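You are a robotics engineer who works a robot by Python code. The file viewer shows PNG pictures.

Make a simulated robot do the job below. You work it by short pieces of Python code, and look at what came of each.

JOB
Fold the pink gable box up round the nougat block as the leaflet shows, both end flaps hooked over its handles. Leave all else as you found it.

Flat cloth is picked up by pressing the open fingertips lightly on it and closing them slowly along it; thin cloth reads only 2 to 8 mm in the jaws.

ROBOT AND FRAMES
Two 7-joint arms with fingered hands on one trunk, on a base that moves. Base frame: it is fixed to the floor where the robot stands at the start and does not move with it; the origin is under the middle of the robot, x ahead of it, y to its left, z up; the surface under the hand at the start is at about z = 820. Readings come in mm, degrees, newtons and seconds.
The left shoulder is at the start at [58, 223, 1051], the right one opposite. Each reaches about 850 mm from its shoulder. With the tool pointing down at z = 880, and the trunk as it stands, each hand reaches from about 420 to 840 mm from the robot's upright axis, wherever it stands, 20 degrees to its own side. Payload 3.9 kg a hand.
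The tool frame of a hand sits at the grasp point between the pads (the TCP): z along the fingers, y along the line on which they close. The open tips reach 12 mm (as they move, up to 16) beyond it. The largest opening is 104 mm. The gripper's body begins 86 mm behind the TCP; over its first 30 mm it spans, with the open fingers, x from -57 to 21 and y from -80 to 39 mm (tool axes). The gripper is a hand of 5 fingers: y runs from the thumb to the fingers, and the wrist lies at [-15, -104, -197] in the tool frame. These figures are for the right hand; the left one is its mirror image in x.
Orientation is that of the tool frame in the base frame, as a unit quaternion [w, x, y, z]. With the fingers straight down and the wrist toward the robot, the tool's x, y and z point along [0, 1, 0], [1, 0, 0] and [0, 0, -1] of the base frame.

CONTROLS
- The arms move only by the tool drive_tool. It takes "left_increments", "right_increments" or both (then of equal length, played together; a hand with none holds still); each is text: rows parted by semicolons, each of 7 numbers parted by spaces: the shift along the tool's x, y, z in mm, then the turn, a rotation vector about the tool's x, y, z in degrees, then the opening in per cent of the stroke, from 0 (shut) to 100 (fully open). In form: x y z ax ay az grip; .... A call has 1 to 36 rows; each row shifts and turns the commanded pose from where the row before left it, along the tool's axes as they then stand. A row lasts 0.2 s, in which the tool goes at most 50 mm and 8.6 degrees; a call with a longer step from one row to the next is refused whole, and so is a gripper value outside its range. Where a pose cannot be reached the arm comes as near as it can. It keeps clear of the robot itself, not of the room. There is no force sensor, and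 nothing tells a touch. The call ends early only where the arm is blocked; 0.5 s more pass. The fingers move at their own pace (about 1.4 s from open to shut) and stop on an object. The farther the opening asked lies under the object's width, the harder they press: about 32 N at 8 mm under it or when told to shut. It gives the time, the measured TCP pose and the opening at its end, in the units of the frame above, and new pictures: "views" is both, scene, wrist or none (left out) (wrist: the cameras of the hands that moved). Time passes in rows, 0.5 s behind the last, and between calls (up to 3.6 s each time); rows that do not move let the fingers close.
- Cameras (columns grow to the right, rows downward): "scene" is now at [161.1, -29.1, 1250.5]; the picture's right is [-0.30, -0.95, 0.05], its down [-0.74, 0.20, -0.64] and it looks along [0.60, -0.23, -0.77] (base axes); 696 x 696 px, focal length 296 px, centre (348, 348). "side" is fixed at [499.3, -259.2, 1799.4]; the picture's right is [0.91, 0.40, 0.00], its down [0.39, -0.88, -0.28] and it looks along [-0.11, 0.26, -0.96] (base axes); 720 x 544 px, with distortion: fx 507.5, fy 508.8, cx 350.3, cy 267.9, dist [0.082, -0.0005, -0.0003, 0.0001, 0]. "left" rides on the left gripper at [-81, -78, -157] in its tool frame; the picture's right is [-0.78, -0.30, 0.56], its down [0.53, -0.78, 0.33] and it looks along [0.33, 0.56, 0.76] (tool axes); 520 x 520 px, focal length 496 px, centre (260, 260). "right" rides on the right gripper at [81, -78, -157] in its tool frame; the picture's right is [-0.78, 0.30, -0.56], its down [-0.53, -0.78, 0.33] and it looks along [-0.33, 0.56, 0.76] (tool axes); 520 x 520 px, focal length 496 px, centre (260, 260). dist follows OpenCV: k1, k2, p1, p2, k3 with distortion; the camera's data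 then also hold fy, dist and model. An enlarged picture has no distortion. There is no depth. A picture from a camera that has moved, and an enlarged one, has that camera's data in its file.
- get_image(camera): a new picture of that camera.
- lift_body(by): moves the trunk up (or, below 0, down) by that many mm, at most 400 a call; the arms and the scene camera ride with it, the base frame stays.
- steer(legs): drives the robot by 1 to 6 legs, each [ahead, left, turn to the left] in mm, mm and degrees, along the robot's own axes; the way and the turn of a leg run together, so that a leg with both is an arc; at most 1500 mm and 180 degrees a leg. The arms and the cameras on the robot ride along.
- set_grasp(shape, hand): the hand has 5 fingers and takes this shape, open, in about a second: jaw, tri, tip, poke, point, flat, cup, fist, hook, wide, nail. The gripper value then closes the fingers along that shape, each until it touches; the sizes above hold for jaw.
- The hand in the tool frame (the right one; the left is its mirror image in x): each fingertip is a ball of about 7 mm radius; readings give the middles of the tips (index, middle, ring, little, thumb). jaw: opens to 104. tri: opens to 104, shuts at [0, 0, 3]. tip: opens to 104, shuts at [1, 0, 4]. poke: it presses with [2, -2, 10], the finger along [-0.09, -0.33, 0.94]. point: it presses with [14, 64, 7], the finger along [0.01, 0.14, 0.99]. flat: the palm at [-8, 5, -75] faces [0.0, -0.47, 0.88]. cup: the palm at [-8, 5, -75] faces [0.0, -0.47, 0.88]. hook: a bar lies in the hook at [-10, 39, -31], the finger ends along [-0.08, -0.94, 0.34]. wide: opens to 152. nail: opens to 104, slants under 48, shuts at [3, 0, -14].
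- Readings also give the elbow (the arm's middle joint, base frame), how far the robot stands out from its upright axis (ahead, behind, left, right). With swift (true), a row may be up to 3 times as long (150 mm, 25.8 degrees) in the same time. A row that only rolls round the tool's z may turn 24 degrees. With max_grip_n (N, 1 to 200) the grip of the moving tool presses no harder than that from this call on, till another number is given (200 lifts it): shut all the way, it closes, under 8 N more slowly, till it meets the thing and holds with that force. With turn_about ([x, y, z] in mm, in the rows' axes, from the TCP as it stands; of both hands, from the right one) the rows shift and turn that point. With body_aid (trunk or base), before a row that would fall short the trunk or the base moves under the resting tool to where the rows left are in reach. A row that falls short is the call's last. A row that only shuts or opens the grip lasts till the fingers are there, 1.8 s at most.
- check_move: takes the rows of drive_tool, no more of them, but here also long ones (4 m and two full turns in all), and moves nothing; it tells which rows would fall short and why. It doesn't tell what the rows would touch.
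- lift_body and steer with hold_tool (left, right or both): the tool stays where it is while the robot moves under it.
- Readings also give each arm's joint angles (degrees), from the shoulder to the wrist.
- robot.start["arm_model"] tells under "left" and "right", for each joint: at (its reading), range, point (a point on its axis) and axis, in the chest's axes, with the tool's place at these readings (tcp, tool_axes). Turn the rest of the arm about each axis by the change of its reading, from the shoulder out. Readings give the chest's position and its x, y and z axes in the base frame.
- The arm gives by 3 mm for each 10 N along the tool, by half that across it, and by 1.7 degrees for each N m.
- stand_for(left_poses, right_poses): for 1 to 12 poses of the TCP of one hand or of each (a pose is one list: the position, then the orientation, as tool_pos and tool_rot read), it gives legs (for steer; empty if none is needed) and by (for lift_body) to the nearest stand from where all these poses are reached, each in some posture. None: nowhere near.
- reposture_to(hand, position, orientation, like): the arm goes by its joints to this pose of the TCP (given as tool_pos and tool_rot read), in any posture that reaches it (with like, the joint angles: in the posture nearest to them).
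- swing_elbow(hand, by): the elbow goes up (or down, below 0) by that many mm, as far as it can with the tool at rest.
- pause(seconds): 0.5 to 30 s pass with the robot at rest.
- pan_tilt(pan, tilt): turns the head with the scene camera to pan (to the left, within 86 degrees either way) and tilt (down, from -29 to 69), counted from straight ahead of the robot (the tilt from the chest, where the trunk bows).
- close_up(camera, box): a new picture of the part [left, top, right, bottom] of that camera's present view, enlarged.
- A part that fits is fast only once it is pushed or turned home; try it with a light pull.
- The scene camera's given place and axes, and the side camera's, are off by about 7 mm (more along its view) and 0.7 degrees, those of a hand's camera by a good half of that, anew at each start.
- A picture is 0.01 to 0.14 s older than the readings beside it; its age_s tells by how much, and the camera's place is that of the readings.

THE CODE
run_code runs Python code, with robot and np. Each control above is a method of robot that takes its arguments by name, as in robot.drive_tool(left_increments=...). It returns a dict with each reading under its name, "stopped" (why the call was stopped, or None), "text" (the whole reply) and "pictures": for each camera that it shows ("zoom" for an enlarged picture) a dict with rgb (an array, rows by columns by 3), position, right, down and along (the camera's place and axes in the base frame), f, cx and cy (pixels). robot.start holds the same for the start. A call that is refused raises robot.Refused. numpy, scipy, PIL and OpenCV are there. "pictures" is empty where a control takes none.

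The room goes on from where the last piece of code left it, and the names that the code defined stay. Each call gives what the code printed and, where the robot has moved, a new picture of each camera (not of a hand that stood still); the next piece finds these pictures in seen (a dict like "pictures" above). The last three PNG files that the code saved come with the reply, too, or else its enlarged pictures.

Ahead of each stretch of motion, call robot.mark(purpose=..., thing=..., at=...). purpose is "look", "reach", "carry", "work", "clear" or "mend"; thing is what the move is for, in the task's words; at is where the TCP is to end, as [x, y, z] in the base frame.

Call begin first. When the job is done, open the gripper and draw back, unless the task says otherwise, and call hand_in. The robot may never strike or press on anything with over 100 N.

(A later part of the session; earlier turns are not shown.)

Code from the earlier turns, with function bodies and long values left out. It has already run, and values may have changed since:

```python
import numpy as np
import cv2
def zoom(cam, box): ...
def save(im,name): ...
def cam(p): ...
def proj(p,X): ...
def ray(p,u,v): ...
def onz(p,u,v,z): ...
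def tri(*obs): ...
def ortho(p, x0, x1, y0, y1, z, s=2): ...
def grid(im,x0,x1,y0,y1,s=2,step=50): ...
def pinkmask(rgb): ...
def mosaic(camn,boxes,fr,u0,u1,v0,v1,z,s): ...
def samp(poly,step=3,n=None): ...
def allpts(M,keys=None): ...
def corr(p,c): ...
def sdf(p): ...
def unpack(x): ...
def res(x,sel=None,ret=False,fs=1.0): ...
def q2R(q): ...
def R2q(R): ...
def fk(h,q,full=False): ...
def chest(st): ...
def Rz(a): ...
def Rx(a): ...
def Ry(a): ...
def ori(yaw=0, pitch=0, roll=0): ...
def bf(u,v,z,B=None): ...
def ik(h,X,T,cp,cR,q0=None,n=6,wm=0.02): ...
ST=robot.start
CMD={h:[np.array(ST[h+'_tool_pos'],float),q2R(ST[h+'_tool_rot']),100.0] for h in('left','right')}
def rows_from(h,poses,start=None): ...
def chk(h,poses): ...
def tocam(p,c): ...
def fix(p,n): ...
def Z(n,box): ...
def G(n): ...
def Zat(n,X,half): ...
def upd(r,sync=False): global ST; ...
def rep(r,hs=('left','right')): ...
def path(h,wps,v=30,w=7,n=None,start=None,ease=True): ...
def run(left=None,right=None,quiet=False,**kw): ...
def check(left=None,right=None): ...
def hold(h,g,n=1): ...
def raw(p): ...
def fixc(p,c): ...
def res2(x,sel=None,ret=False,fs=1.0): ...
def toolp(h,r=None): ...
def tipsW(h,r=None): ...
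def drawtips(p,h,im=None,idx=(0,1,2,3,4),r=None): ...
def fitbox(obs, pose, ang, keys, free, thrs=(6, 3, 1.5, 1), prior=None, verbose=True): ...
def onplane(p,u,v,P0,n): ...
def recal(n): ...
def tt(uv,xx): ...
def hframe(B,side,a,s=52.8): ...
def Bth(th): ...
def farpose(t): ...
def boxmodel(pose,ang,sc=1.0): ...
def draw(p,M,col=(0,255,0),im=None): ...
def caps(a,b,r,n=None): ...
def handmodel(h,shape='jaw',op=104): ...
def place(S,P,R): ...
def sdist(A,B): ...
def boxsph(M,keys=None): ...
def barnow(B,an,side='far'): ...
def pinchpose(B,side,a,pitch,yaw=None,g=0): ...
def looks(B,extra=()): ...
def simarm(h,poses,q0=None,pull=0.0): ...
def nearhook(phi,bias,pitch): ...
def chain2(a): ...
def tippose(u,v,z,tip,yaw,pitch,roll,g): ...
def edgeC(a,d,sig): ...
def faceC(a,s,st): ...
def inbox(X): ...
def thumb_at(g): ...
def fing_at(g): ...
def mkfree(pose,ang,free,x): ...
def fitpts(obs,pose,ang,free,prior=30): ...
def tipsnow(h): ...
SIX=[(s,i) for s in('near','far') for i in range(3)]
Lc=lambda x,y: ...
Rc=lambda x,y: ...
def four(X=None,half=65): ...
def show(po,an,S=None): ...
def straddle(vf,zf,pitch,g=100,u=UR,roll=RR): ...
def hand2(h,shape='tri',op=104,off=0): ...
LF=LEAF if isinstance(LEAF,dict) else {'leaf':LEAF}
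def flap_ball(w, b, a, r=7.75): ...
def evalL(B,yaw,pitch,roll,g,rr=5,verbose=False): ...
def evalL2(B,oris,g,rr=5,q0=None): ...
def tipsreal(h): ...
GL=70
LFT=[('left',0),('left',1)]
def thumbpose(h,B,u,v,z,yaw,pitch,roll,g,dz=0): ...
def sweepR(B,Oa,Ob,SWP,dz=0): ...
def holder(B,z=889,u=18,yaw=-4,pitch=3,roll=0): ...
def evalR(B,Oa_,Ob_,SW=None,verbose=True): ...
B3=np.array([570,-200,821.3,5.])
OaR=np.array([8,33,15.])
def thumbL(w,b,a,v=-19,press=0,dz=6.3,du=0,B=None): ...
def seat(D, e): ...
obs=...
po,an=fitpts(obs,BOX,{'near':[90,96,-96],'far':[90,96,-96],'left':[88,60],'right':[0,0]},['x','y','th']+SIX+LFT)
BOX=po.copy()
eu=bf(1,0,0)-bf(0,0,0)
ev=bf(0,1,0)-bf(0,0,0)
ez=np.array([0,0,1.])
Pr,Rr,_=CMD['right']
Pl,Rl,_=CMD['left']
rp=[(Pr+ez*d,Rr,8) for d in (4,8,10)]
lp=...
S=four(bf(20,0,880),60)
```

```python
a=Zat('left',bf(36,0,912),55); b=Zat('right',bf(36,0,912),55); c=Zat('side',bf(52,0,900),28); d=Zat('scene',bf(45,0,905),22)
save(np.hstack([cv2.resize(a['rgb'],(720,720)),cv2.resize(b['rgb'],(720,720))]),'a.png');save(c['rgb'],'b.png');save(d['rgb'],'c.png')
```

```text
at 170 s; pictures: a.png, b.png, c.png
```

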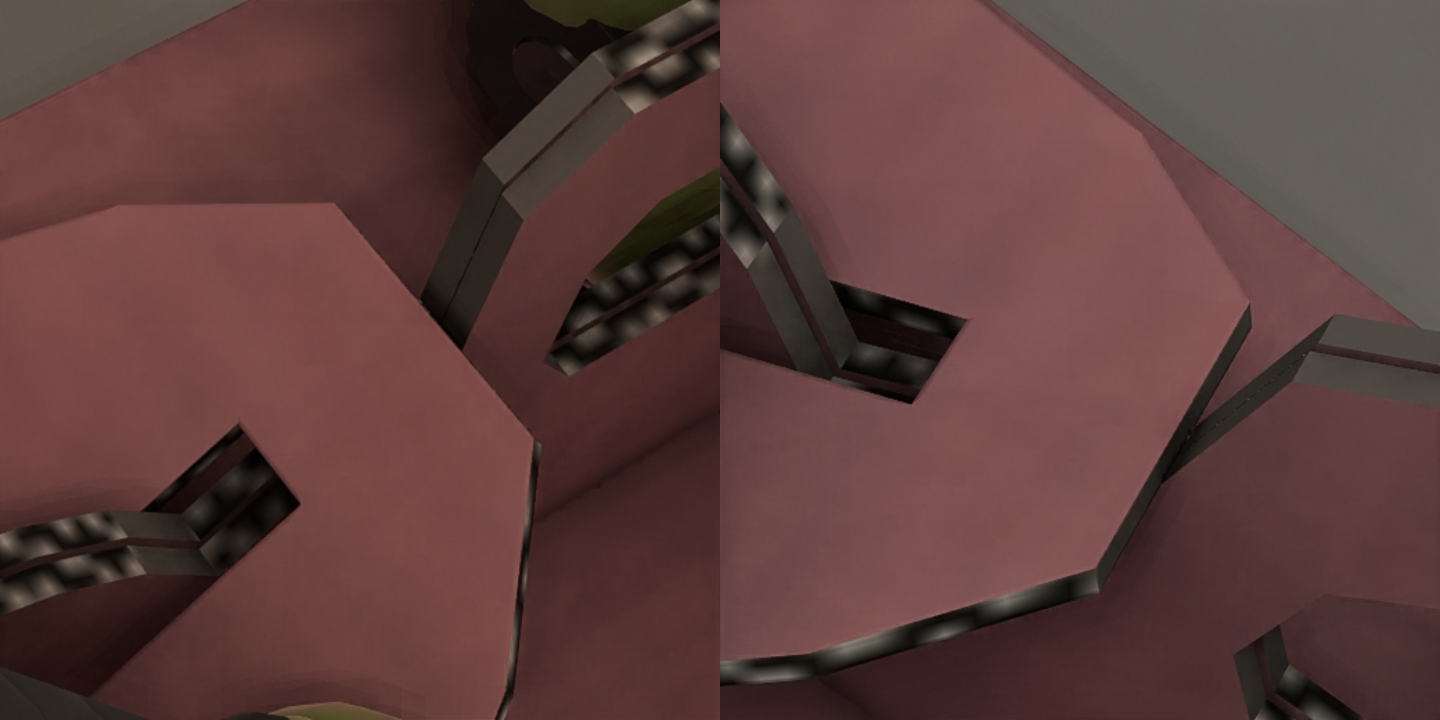

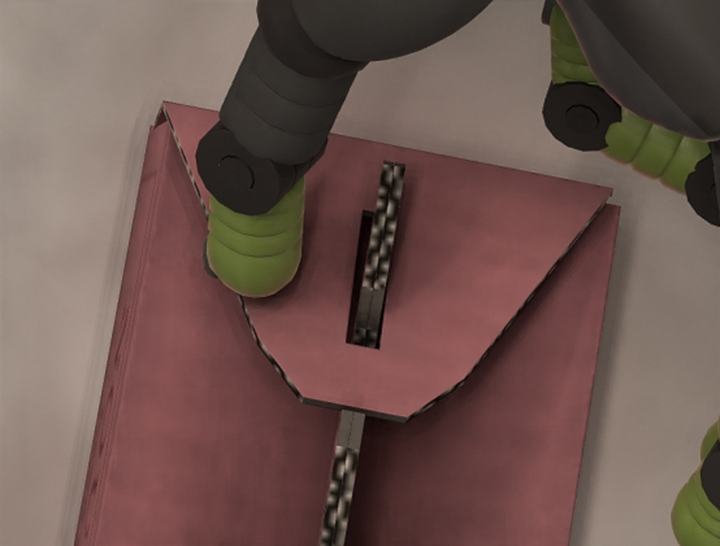

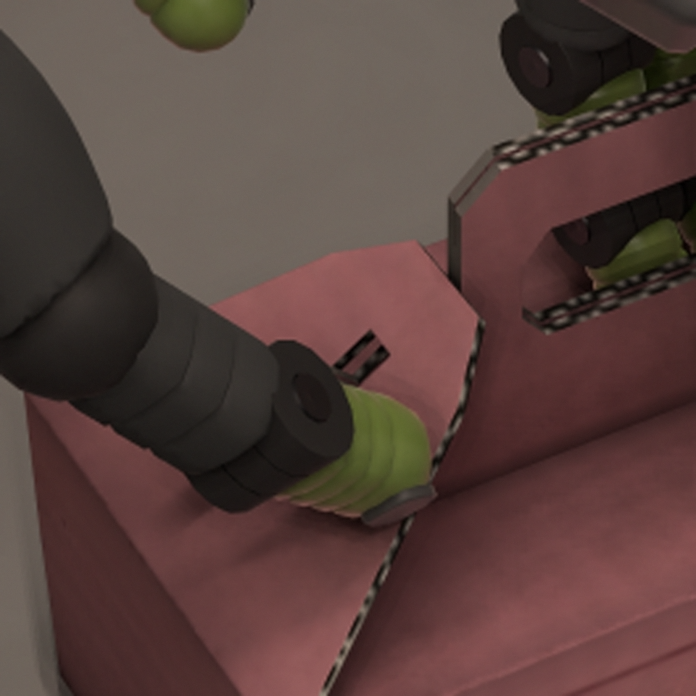

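```python
robot.mark(purpose='work',thing='left end flap: hold the fold so that it sets',at=CMD['left'][0].round().tolist())
r=robot.pause(seconds=15); upd(r)
Pr,Rr,_=CMD['right']
rp=[(Pr+ez*d,Rr,g) for d,g in ((3,8),(7,8),(11,8),(14,12),(17,22),(20,28),(22,28))]
lp=[thumbL(88.5,57,35.5,v=-16.5,press=2.5),thumbL(89.5,54,35,v=-16.5,press=1.5),thumbL(90,51,35,v=-16.5,press=1),thumbL(90,48,35,v=-16.5,press=1),thumbL(90,47,35,v=-16.5,press=1),thumbL(90,47,35,v=-16.5,press=.5),thumbL(90,47,35,v=-16.5,press=0),
    thumbL(90,47,35,v=-16.5,press=-2),thumbL(90,47,35,v=-16.5,press=-6),thumbL(90,47,35,v=-16.5,press=-12),thumbL(90,47,35,v=-16.5,press=-17)]
robot.mark(purpose='clear',thing='left end flap and handles',at=lp[-1][0].round().tolist())
r=run(left=lp,right=rp)
print(inbox(tipsW('left')[4]).round(1),[inbox(t).round(1) for t in tipsW('right')[[0,1,4]]])
S=four(bf(20,0,880),60)
```

```text
t 188.1 stopped None
left [ 564.1 -199.5  932.1] err [-0.9  1.7 -6.6] [ 0.4  0.3 -0.1] open 72.3 tri q [74.5, 18.5, -76.8, 88.1, 34.6, -39.6, 92.3]
   tips [[-8.7, 44.7, 3.9], [8.2, 43.5, 3.7], [24.4, -7.5, -54.5], [36.1, -9.8, -62.0], [-0.5, -43.4, 2.8]]
right [ 559.3 -276.1  901.7] err [0.5 4.5 0.7] [ 0.   0.1 -0. ] open 25.8 tri q [79.0, 47.7, -73.1, 96.9, 59.4, -61.6, 34.6]
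   tips [[8.7, 20.9, 4.1], [-8.2, 20.6, 4.4], [-25.1, -6.9, -54.5], [-36.5, -7.9, -62.0], [-0.1, -23.8, 2.7]]
[ 68.2 -16.6 922.8] [array([ -3.8,  23.5, 898.8]), array([-20.6,  24.5, 898.2]), array([-15.9, -20.4, 897.8])]
at 188 s; pictures: scene, right, left, side, a.png, b.png, c.png
```

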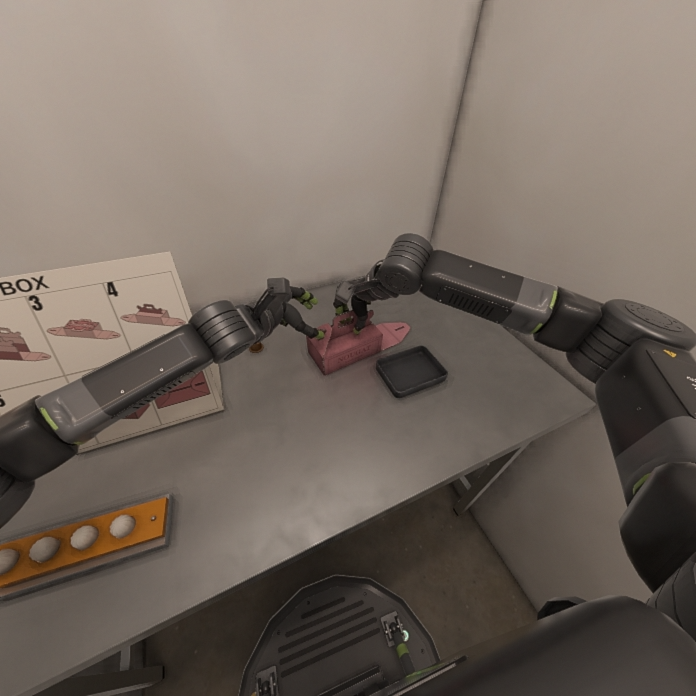

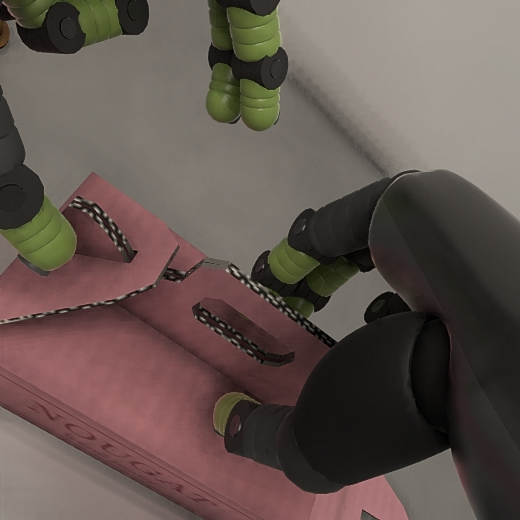

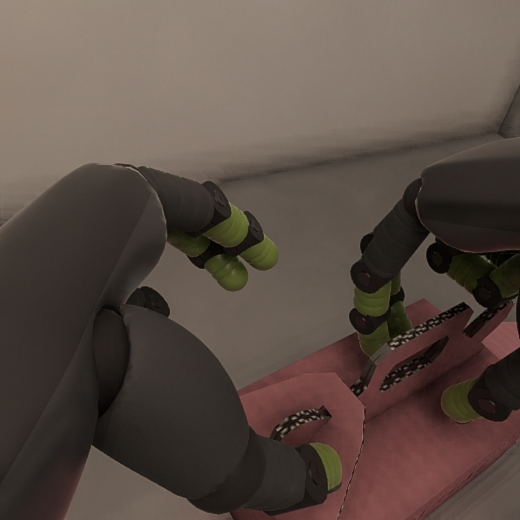

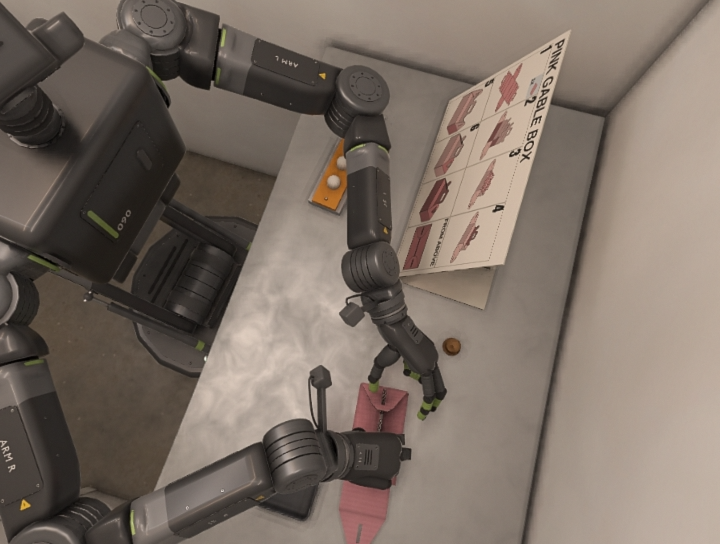

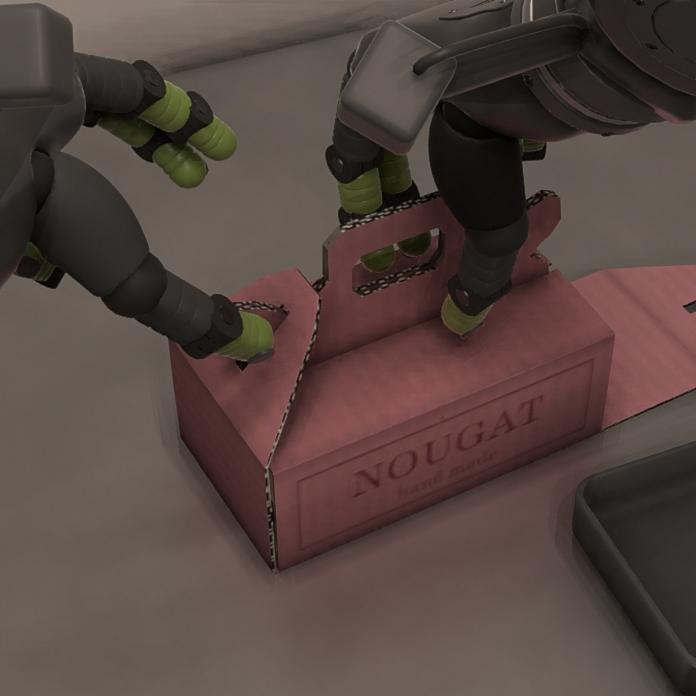

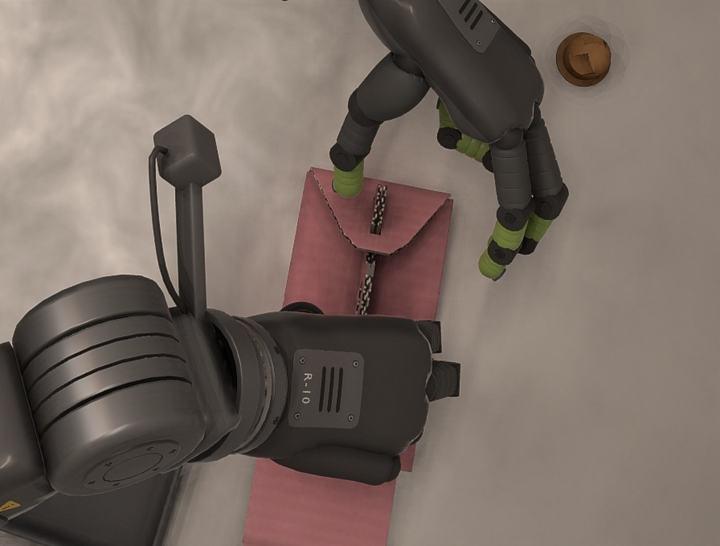

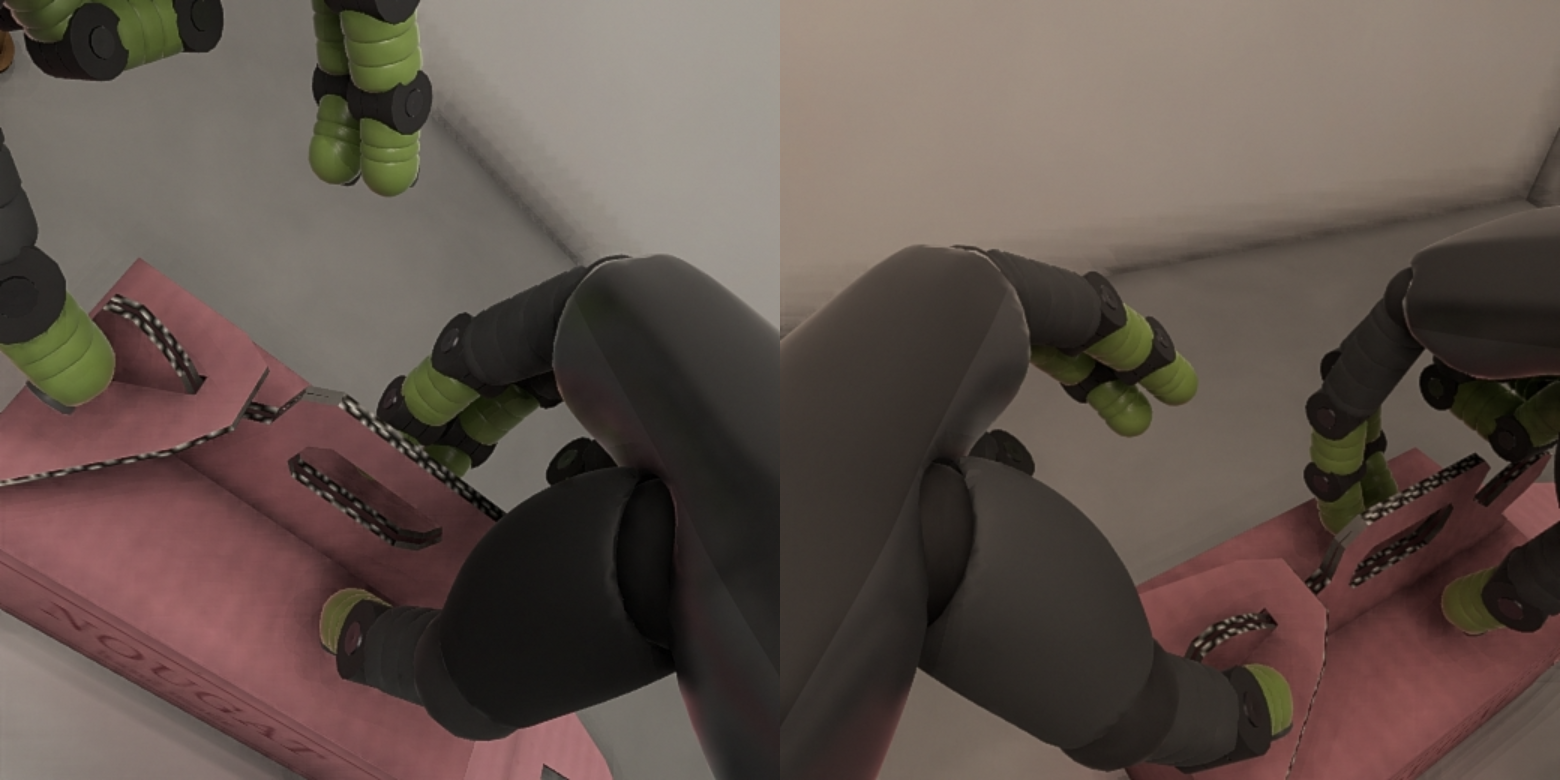

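```python
obs=[(S[0],'left_w2',0,(276,572)),(S[0],'left_w2',1,(270,468)),(S[0],'near_w2',1,(614,334)),(S[0],'near_w2',0,(604,428)),
(S[1],'left_w2',1,(310,169)),(S[1],'left_w1',1,(449,195)),(S[1],'far_w2',1,(412,471)),(S[1],'left_g',3,(356,249)),(S[1],'left_g',2,(389,254)),
(S[2],'left_g',3,Rc(234,426)),(S[2],'left_g',2,Rc(267,367)),(S[2],'left_g',0,Rc(140,259)),(S[2],'left_g',4,Rc(171,452)),
(S[3],'left_g',3,Lc(1326,608)),(S[3],'left_g',2,Lc(1282,559)),(S[0],'left_g',3,(320,295)),(S[0],'left_g',2,(297,268)),
(S[2],'near_h',13,Rc(338,403)),(S[2],'near_h',6,Rc(105,303)),(S[0],'near_h',13,(343,229)),(S[0],'near_h',27,(550,270)),(S[0],'near_h',21,(561,198)),(S[3],'near_h',13,Lc(1366,522)),(S[3],'far_h',13,Lc(1361,514)),(S[2],'far_h',13,Rc(342,396)),(S[2],'far_h',6,Rc(111,296))]
po,an=fitpts(obs,BOX,{'near':[90,85,-85],'far':[90,85,-85],'left':[88,44],'right':[0,0]},['x','y','th']+SIX+LFT)
BOX=po.copy()
M=show(po,an,S)
a=Zat('left',bf(50,0,912),65); b=Zat('right',bf(50,0,912),65)
save(np.hstack([cv2.resize(a['rgb'],(720,720)),cv2.resize(b['rgb'],(720,720))]),'a.png')
```

```text
resid [0.7 1.5 1.  1.6 1.6 1.  0.3 1.2 1.5 1.  1.4 0.8 0.4 0.9 0.9 0.8 1.  1.
 0.8 0.6 1.  1.5 0.9 1.3 0.8 1.1]
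[ 554.3 -264.7  821.3   13.1] {'near': array([ 88.,  88., -86.]), 'far': array([ 87.,  90., -83.]), 'left': array([90., 46.]), 'right': array([0., 0.])}
near shoulder [ 75.  -43.1 876.7] base [ 75.   -2.7 879.6] hole [ 15.7  -2.7 905. ] [ 15.7  -2.6 925.3] top [ 23.6  -2.6 939.4] ear [ 66.3  -2.6 920.8]
far shoulder [ 75.   44.4 876.6] base [ 75.    4.  879.1] hole [ 15.7   2.3 904.4] [1.570e+01 9.000e-01 9.247e+02] top [ 23.6  -0.  938.8] ear [ 66.3   1.2 920.2]
at 188 s; pictures: b.png, c.png, a.png
```

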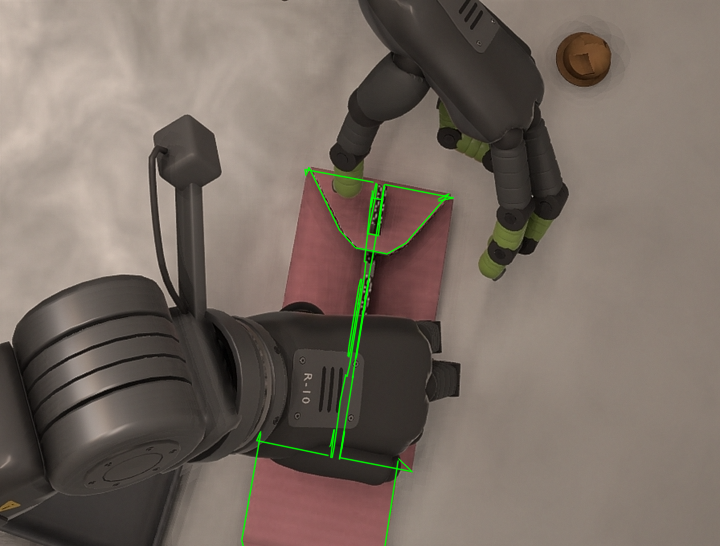

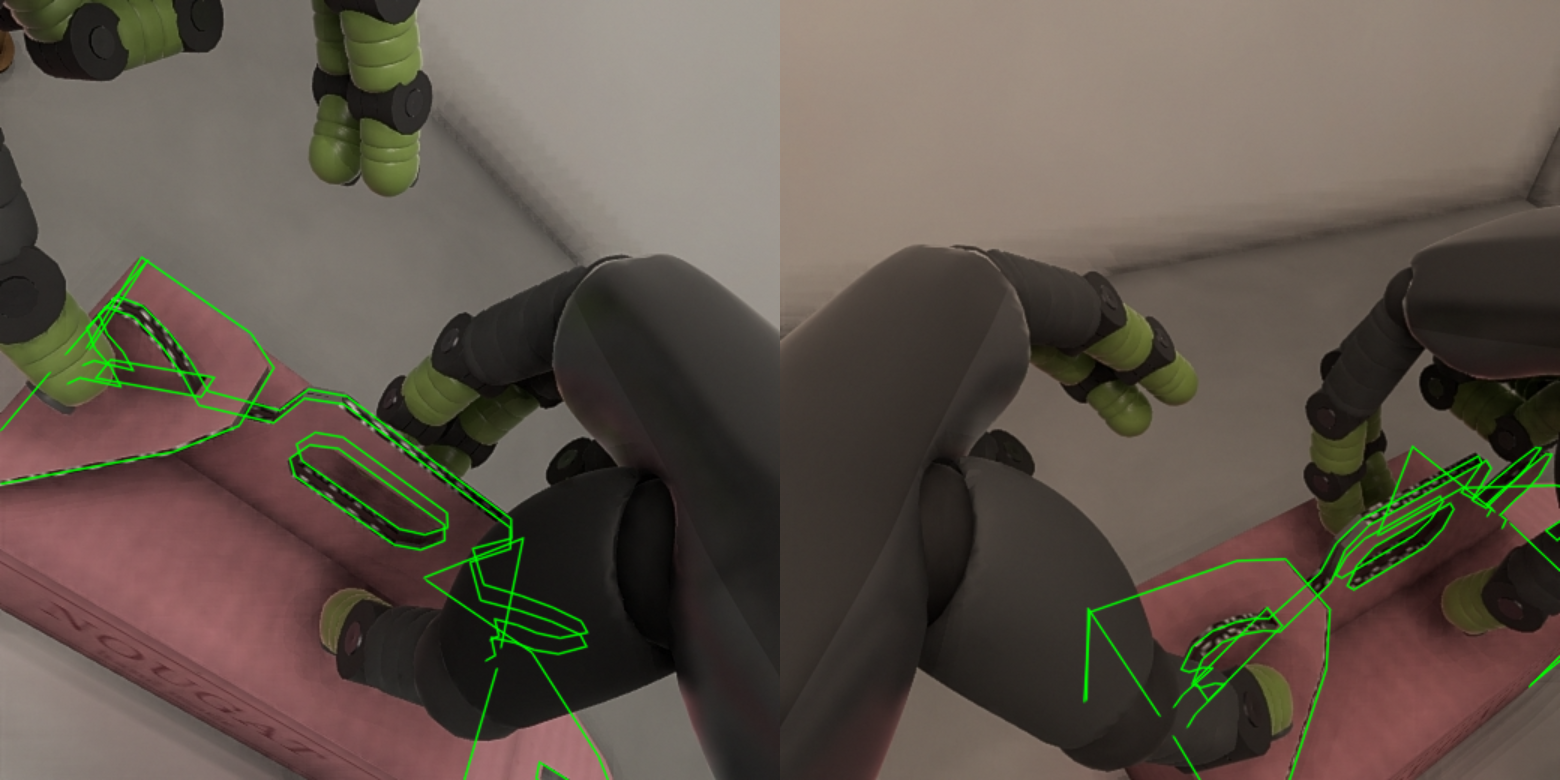

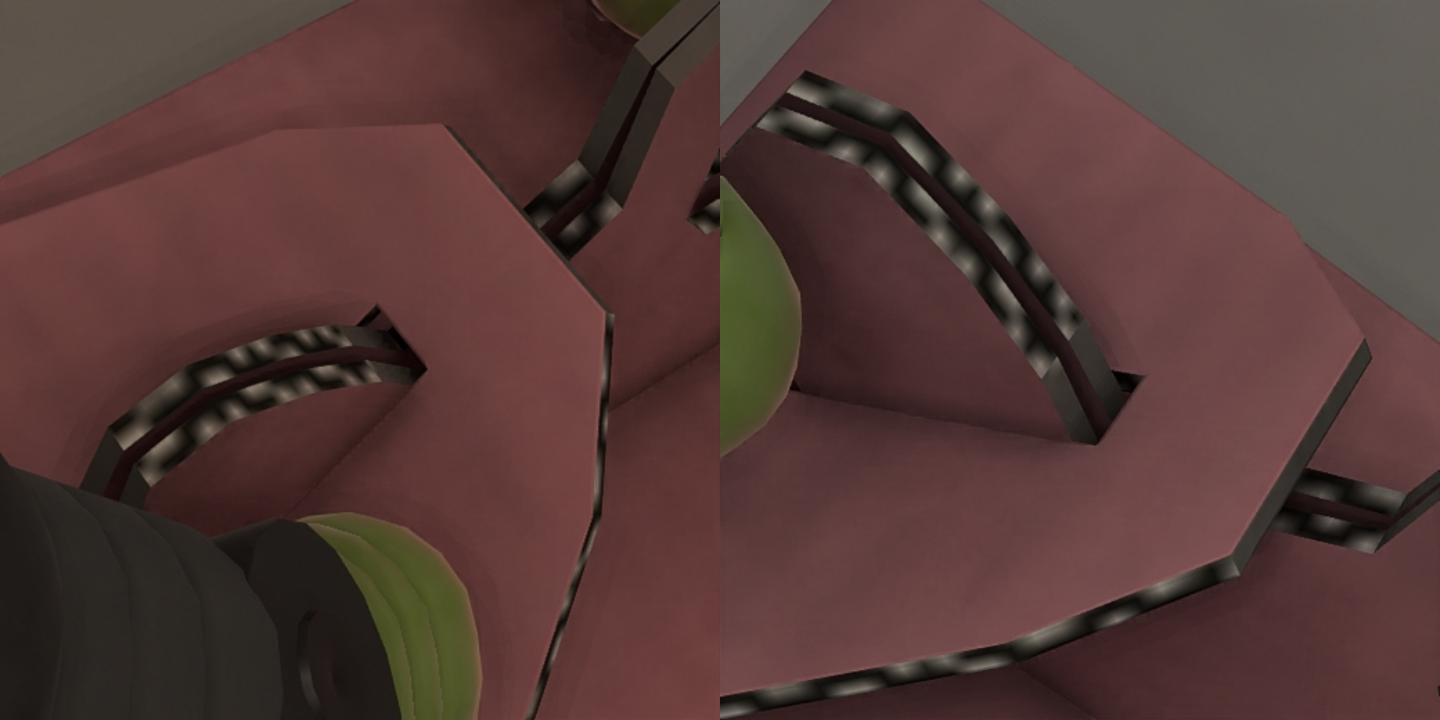

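```python
UH=12
Rp=ori(BOX[3]-5,3,-3); Pp=bf(UH,0.5,896)
SAG=np.array([1.0,-1.5,6.5])
Pr,Rr,_=CMD['right']
wait=thumbpose('right',B3,-182,-50,900,*OaR,GL)
rp=path('right',[(Pr+[0,-8,14],Rr,42,16),(bf(-70,4,932),ori(BOX[3]+3,14,6),60,28),wait+(26,)],v=26,w=6)
lp=[tuple(CMD['left'])]*2+path('left',[(bf(36,1,940)+SAG,ori(BOX[3]-13,8,-21),56),(bf(16,0.5,922)+SAG,ori(BOX[3]-6,3.5,-5),38),(Pp+SAG+[0,0,3],Rp,26,13)],v=20,w=6.5)
lp+=[(Pp+SAG,Rp,14),(Pp+SAG,Rp,0),(Pp+SAG,Rp,0)]
Mx=boxmodel(po,an); Bs=boxsph(Mx)
n=max(len(lp),len(rp))
for i in range(n):
    P,R,g=lp[min(i,len(lp)-1)]; HL=place(hand2('left','tri',max(g,6)*1.04),P-SAG,R)
    Q,R2,g2=rp[min(i,len(rp)-1)]; HR=place(hand2('right','tri',g2*1.04),Q,R2)
    print(i,inbox(P-SAG).round(),round(g),sdist(HL,Bs),sdist(HL,{k:v for k,v in Bs.items() if k=='left_g'})[0],sdist(HL,HR),sdist(HR,Bs)[0],sdist(HL,LF)[0])
check(left=lp,right=rp)
print(simarm('left',lp)[-1])
```

```text
0 [ 61.  24. 932.] 70 (6.4, 'tpad', 'near_h') 17.8 (42.8, 'fing', 'fing') 13.4 83.8
1 [ 61.  24. 932.] 70 (6.4, 'tpad', 'near_h') 17.8 (54.7, 'fing', 'fing') 19.1 83.8
2 [ 58.  20. 935.] 68 (10.4, 'tpad', 'near_h') 17.0 (71.3, 'fing', 'fing') 19.5 95.8
3 [ 53.  13. 938.] 65 (16.4, 'tpad', 'left_g') 16.4 (79.7, 'cam', 'cam') 22.8 115.6
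4 [ 47.   7. 939.] 62 (16.4, 'tpad', 'left_g') 16.4 (76.4, 'cam', 'cam') 29.8 133.6
5 [ 41.   3. 940.] 58 (17.0, 'tpad', 'left_g') 17.0 (73.0, 'cam', 'cam') 33.8 147.0
6 [ 34.   1. 940.] 54 (17.3, 'tpad', 'left_g') 17.3 (71.1, 'cam', 'cam') 36.5 157.2
7 [ 26.   0. 935.] 48 (15.7, 'tpad', 'left_g') 15.7 (61.0, 'cam', 'cam') 37.5 163.9
8 [ 19.   0. 927.] 42 (15.3, 'tpad', 'left_g') 15.3 (43.6, 'cam', 'cam') 37.5 168.0
9 [ 15.   0. 918.] 36 (13.8, 'tpad', 'near_hole') 14.0 (33.9, 'cam', 'cam') 37.5 168.3
10 [ 12.   0. 906.] 29 (10.5, 'tpad', 'near_hole') 14.1 (27.4, 'cam', 'cam') 37.5 163.3
11 [ 12.   0. 899.] 26 (8.3, 'fing', 'near_h') 13.9 (24.7, 'cam', 'cam') 37.5 160.1
12 [ 12.   0. 896.] 14 (5.4, 'fing', 'far_hole') 11.3 (23.7, 'cam', 'cam') 37.5 158.4
13 [ 12.   0. 896.] 0 (2.0, 'fing', 'far_hole') 9.4 (23.7, 'cam', 'cam') 37.5 158.4
14 [ 12.   0. 896.] 0 (2.0, 'fing', 'far_hole') 9.4 (23.7, 'cam', 'cam') 37.5 158.4
15 rows: ['every row is in reach']
(array([ 90., -16., -88.,  54.,  45., -80.,  83.]), array([ 313.,   31., 1096.]), array([ 436., -246., 1093.]))
at 188 s; pictures: scene, side
```

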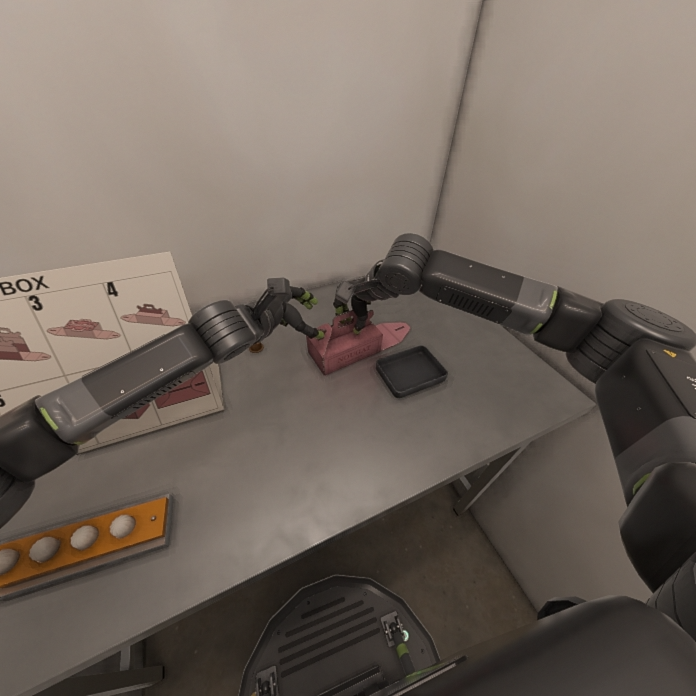

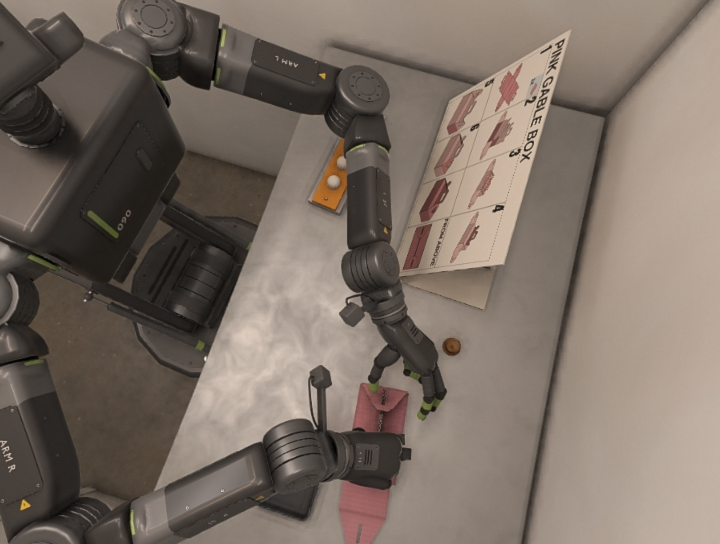

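```python
wait=thumbpose('right',B3,-194,-50,900,*OaR,GL)
rp=path('right',[(Pr+[0,-8,14],Rr,42,16),(bf(-70,4,932),ori(BOX[3]+3,14,6),60,28),wait+(26,)],v=26,w=6)
lp=[tuple(CMD['left'])]*2+path('left',[(bf(36,1,940)+SAG,ori(BOX[3]-13,8,-21),56),(bf(16,0.5,922)+SAG,ori(BOX[3]-6,3.5,-5),38),(Pp+SAG+[0,0,1],Rp,26,13)],v=20,w=6.5)
robot.mark(purpose='reach',thing='box handles (left hand), to raise the right end flap off the table',at=Pp.round().tolist())
r=run(left=lp,right=rp)
print([inbox(t).round(1) for t in tipsW('left')[[0,1,4]]],inbox(toolp('left')[0]).round(1),ST['left_elbow'],ST['right_elbow'])
S=four(bf(0,0,880),75)
```

```text
t 190.9 stopped None
left [ 552.5 -251.4  897.9] err [-0.5  3.  -5.6] [ 0.2  0.4 -0. ] open 28.1 tri q [89.2, -14.6, -88.2, 56.1, 45.0, -80.1, 83.1]
   tips [[-8.6, 18.1, 4.0], [9.0, 19.1, 4.5], [24.7, -7.2, -56.1], [35.4, -8.0, -61.5], [-0.4, -20.6, 1.2]]
right [ 574.7 -393.1  927. ] err [0.4 3.2 0.6] [ 0.1 -0.2  0.1] open 76.4 tri q [56.5, 68.8, -58.9, 101.1, 44.5, -19.7, 49.5]
   tips [[8.2, 42.5, 4.6], [-10.1, 43.0, 3.7], [-25.1, -6.9, -54.5], [-36.5, -7.9, -62.0], [-0.6, -43.8, 3.1]]
[array([  3.1,  18.7, 895.2]), array([ 20.5,  21.3, 893.9]), array([ 14.6, -19.2, 895.8])] [ 13.3   1.3 897.9] [319.6, 35.5, 1092.6] [121.1, -604.3, 1048.9]
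at 191 s; pictures: scene, right, left, side, a.png, b.png, c.png
```

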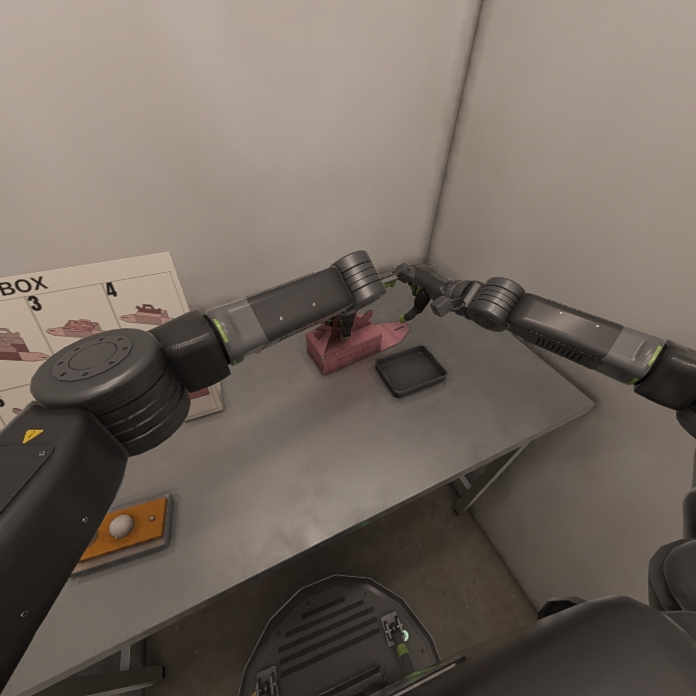

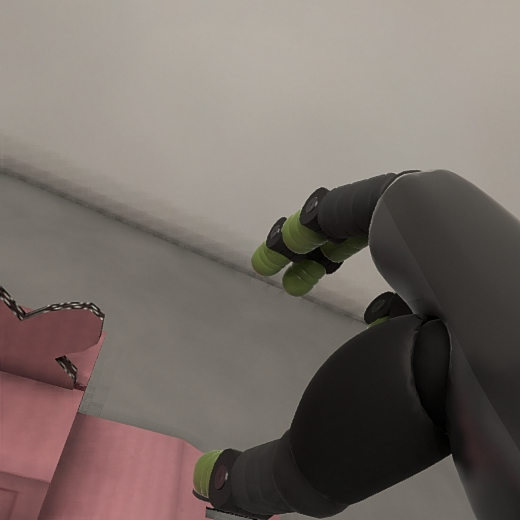

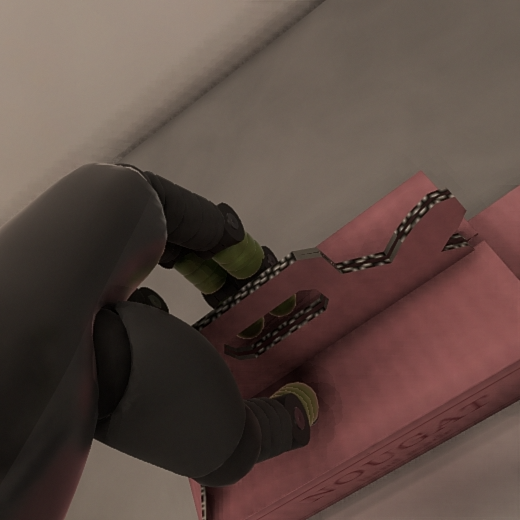

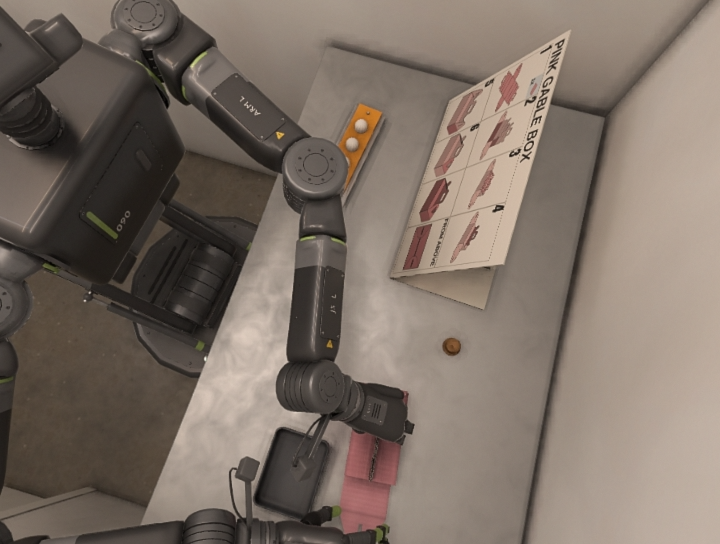

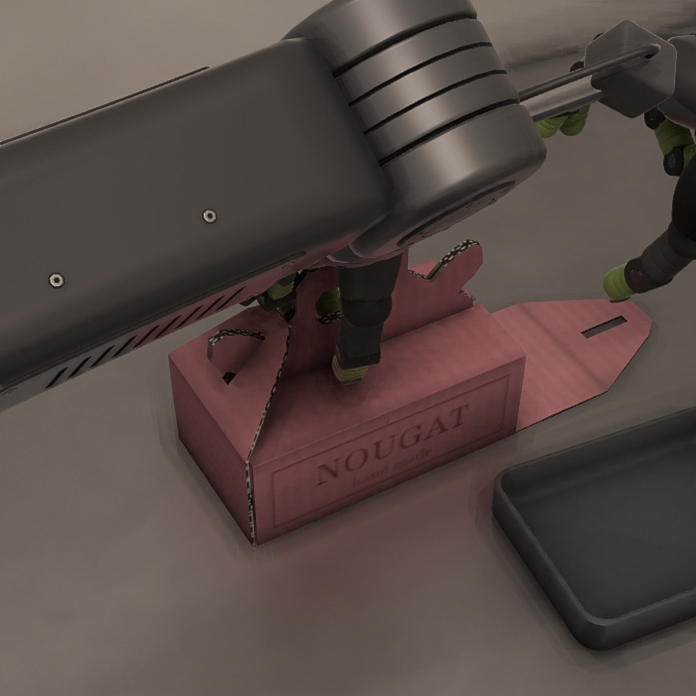

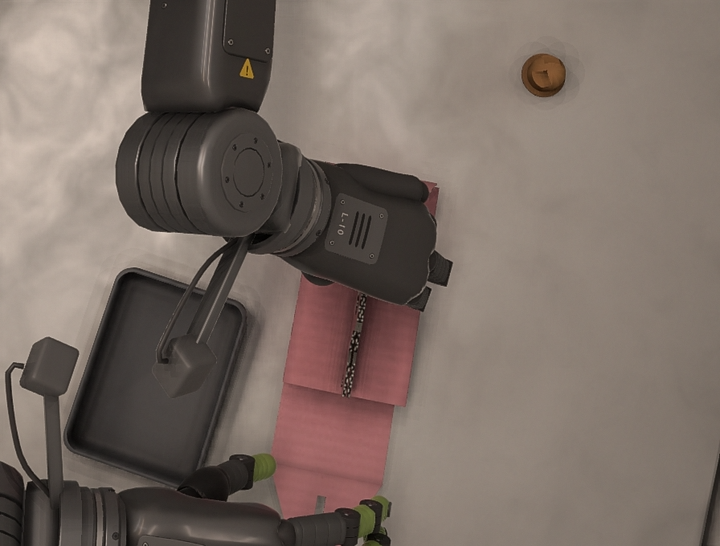

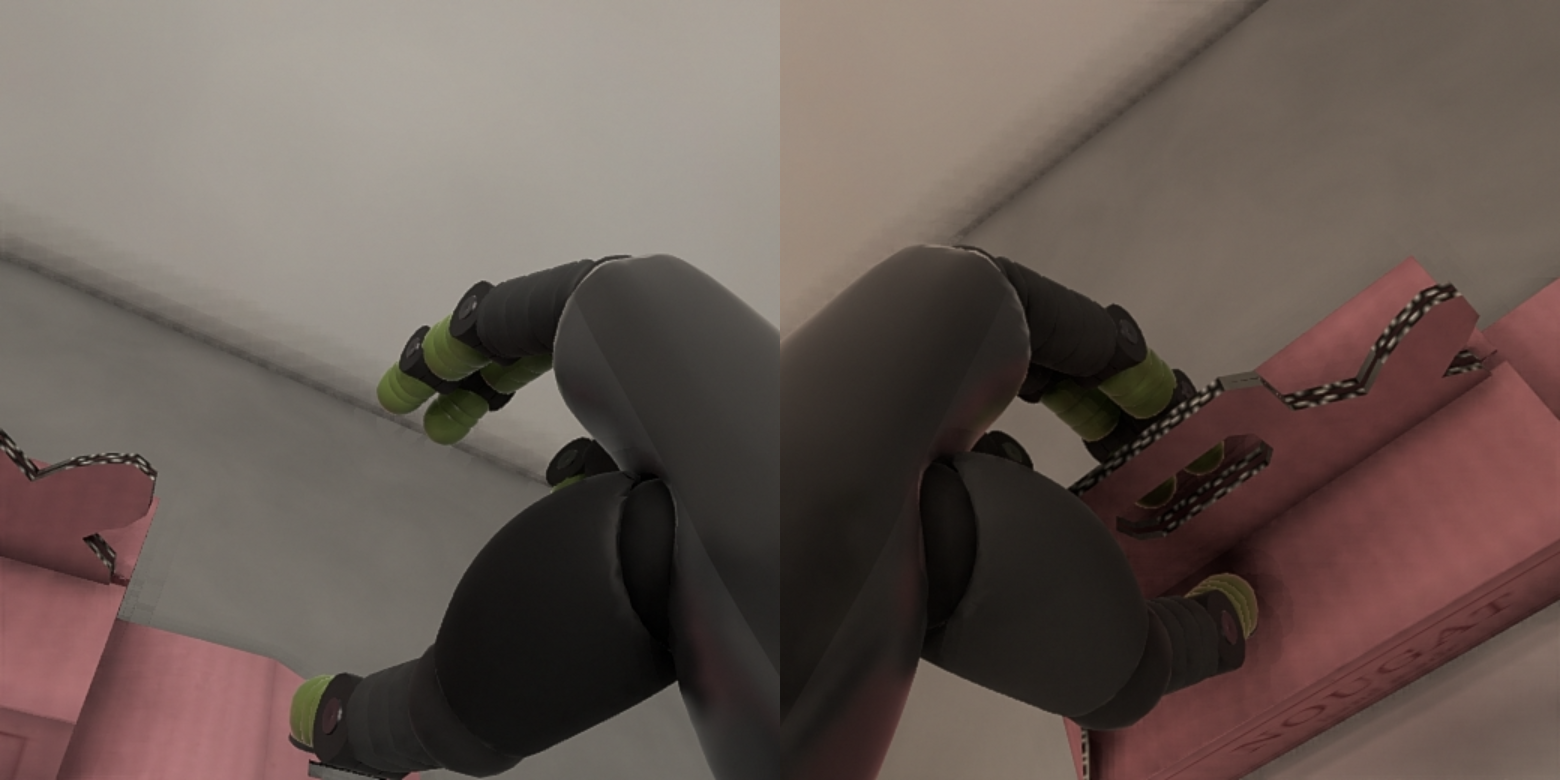

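```python
SAG=np.array([0.5,-3.0,5.6])
Rp=ori(BOX[3]-1.5,3,-3); Pp=bf(UH,0.5,895.5)
R3=ori(B3[3]-1.5,3,-3); P3=bf(UH,0.5,895.5+33,B3)
c=CMD['left']
lp=[(Pp+SAG+[0,0,.5],ori(BOX[3]-2.5,3,-3),16),(Pp+SAG,Rp,6),(Pp+SAG,Rp,6),(Pp+SAG,Rp,6)]
lp2=path('left',[(Pp+SAG+[0.5,2,13],Rp,6,7),(0.55*Pp+0.45*P3+SAG+[0,0,15],ori(BOX[3]-4.5,3,-3),6,16),(P3+SAG,R3,6,14)],v=14,w=2.5,start=lp[-1])
HR=place(hand2('right','tri',74),*toolp('right'))
print([sdist(place(hand2('left','tri',6),P-SAG,R),HR)[0] for P,R,g in lp+lp2])
check(left=lp+lp2)
robot.mark(purpose='carry',thing='box, lifted a little so that a thumb gets under the right end flap',at=P3.round().tolist())
r=run(left=lp+lp2,max_grip_n=14)
S=four(bf(-50,0,880,B3),80)
```

```text
[28.2, 29.1, 29.1, 29.1, 30.1, 33.0, 37.8, 49.9, 61.3, 71.6, 82.8, 88.6]
12 rows: ['every row is in reach']
t 194.7 stopped None
left [ 568.2 -188.   926.5] err [-1.8  3.  -7.6] [0.1 0.5 0.1] open 4.3 tri q [91.9, -1.8, -85.7, 68.8, 48.1, -79.9, 77.4]
   tips [[-7.6, 10.1, 3.7], [7.8, 11.0, 4.6], [24.7, -7.2, -56.1], [36.2, -8.7, -62.9], [0.2, -10.8, 3.7]]
at 195 s; pictures: scene, left, side, a.png, b.png, c.png
```

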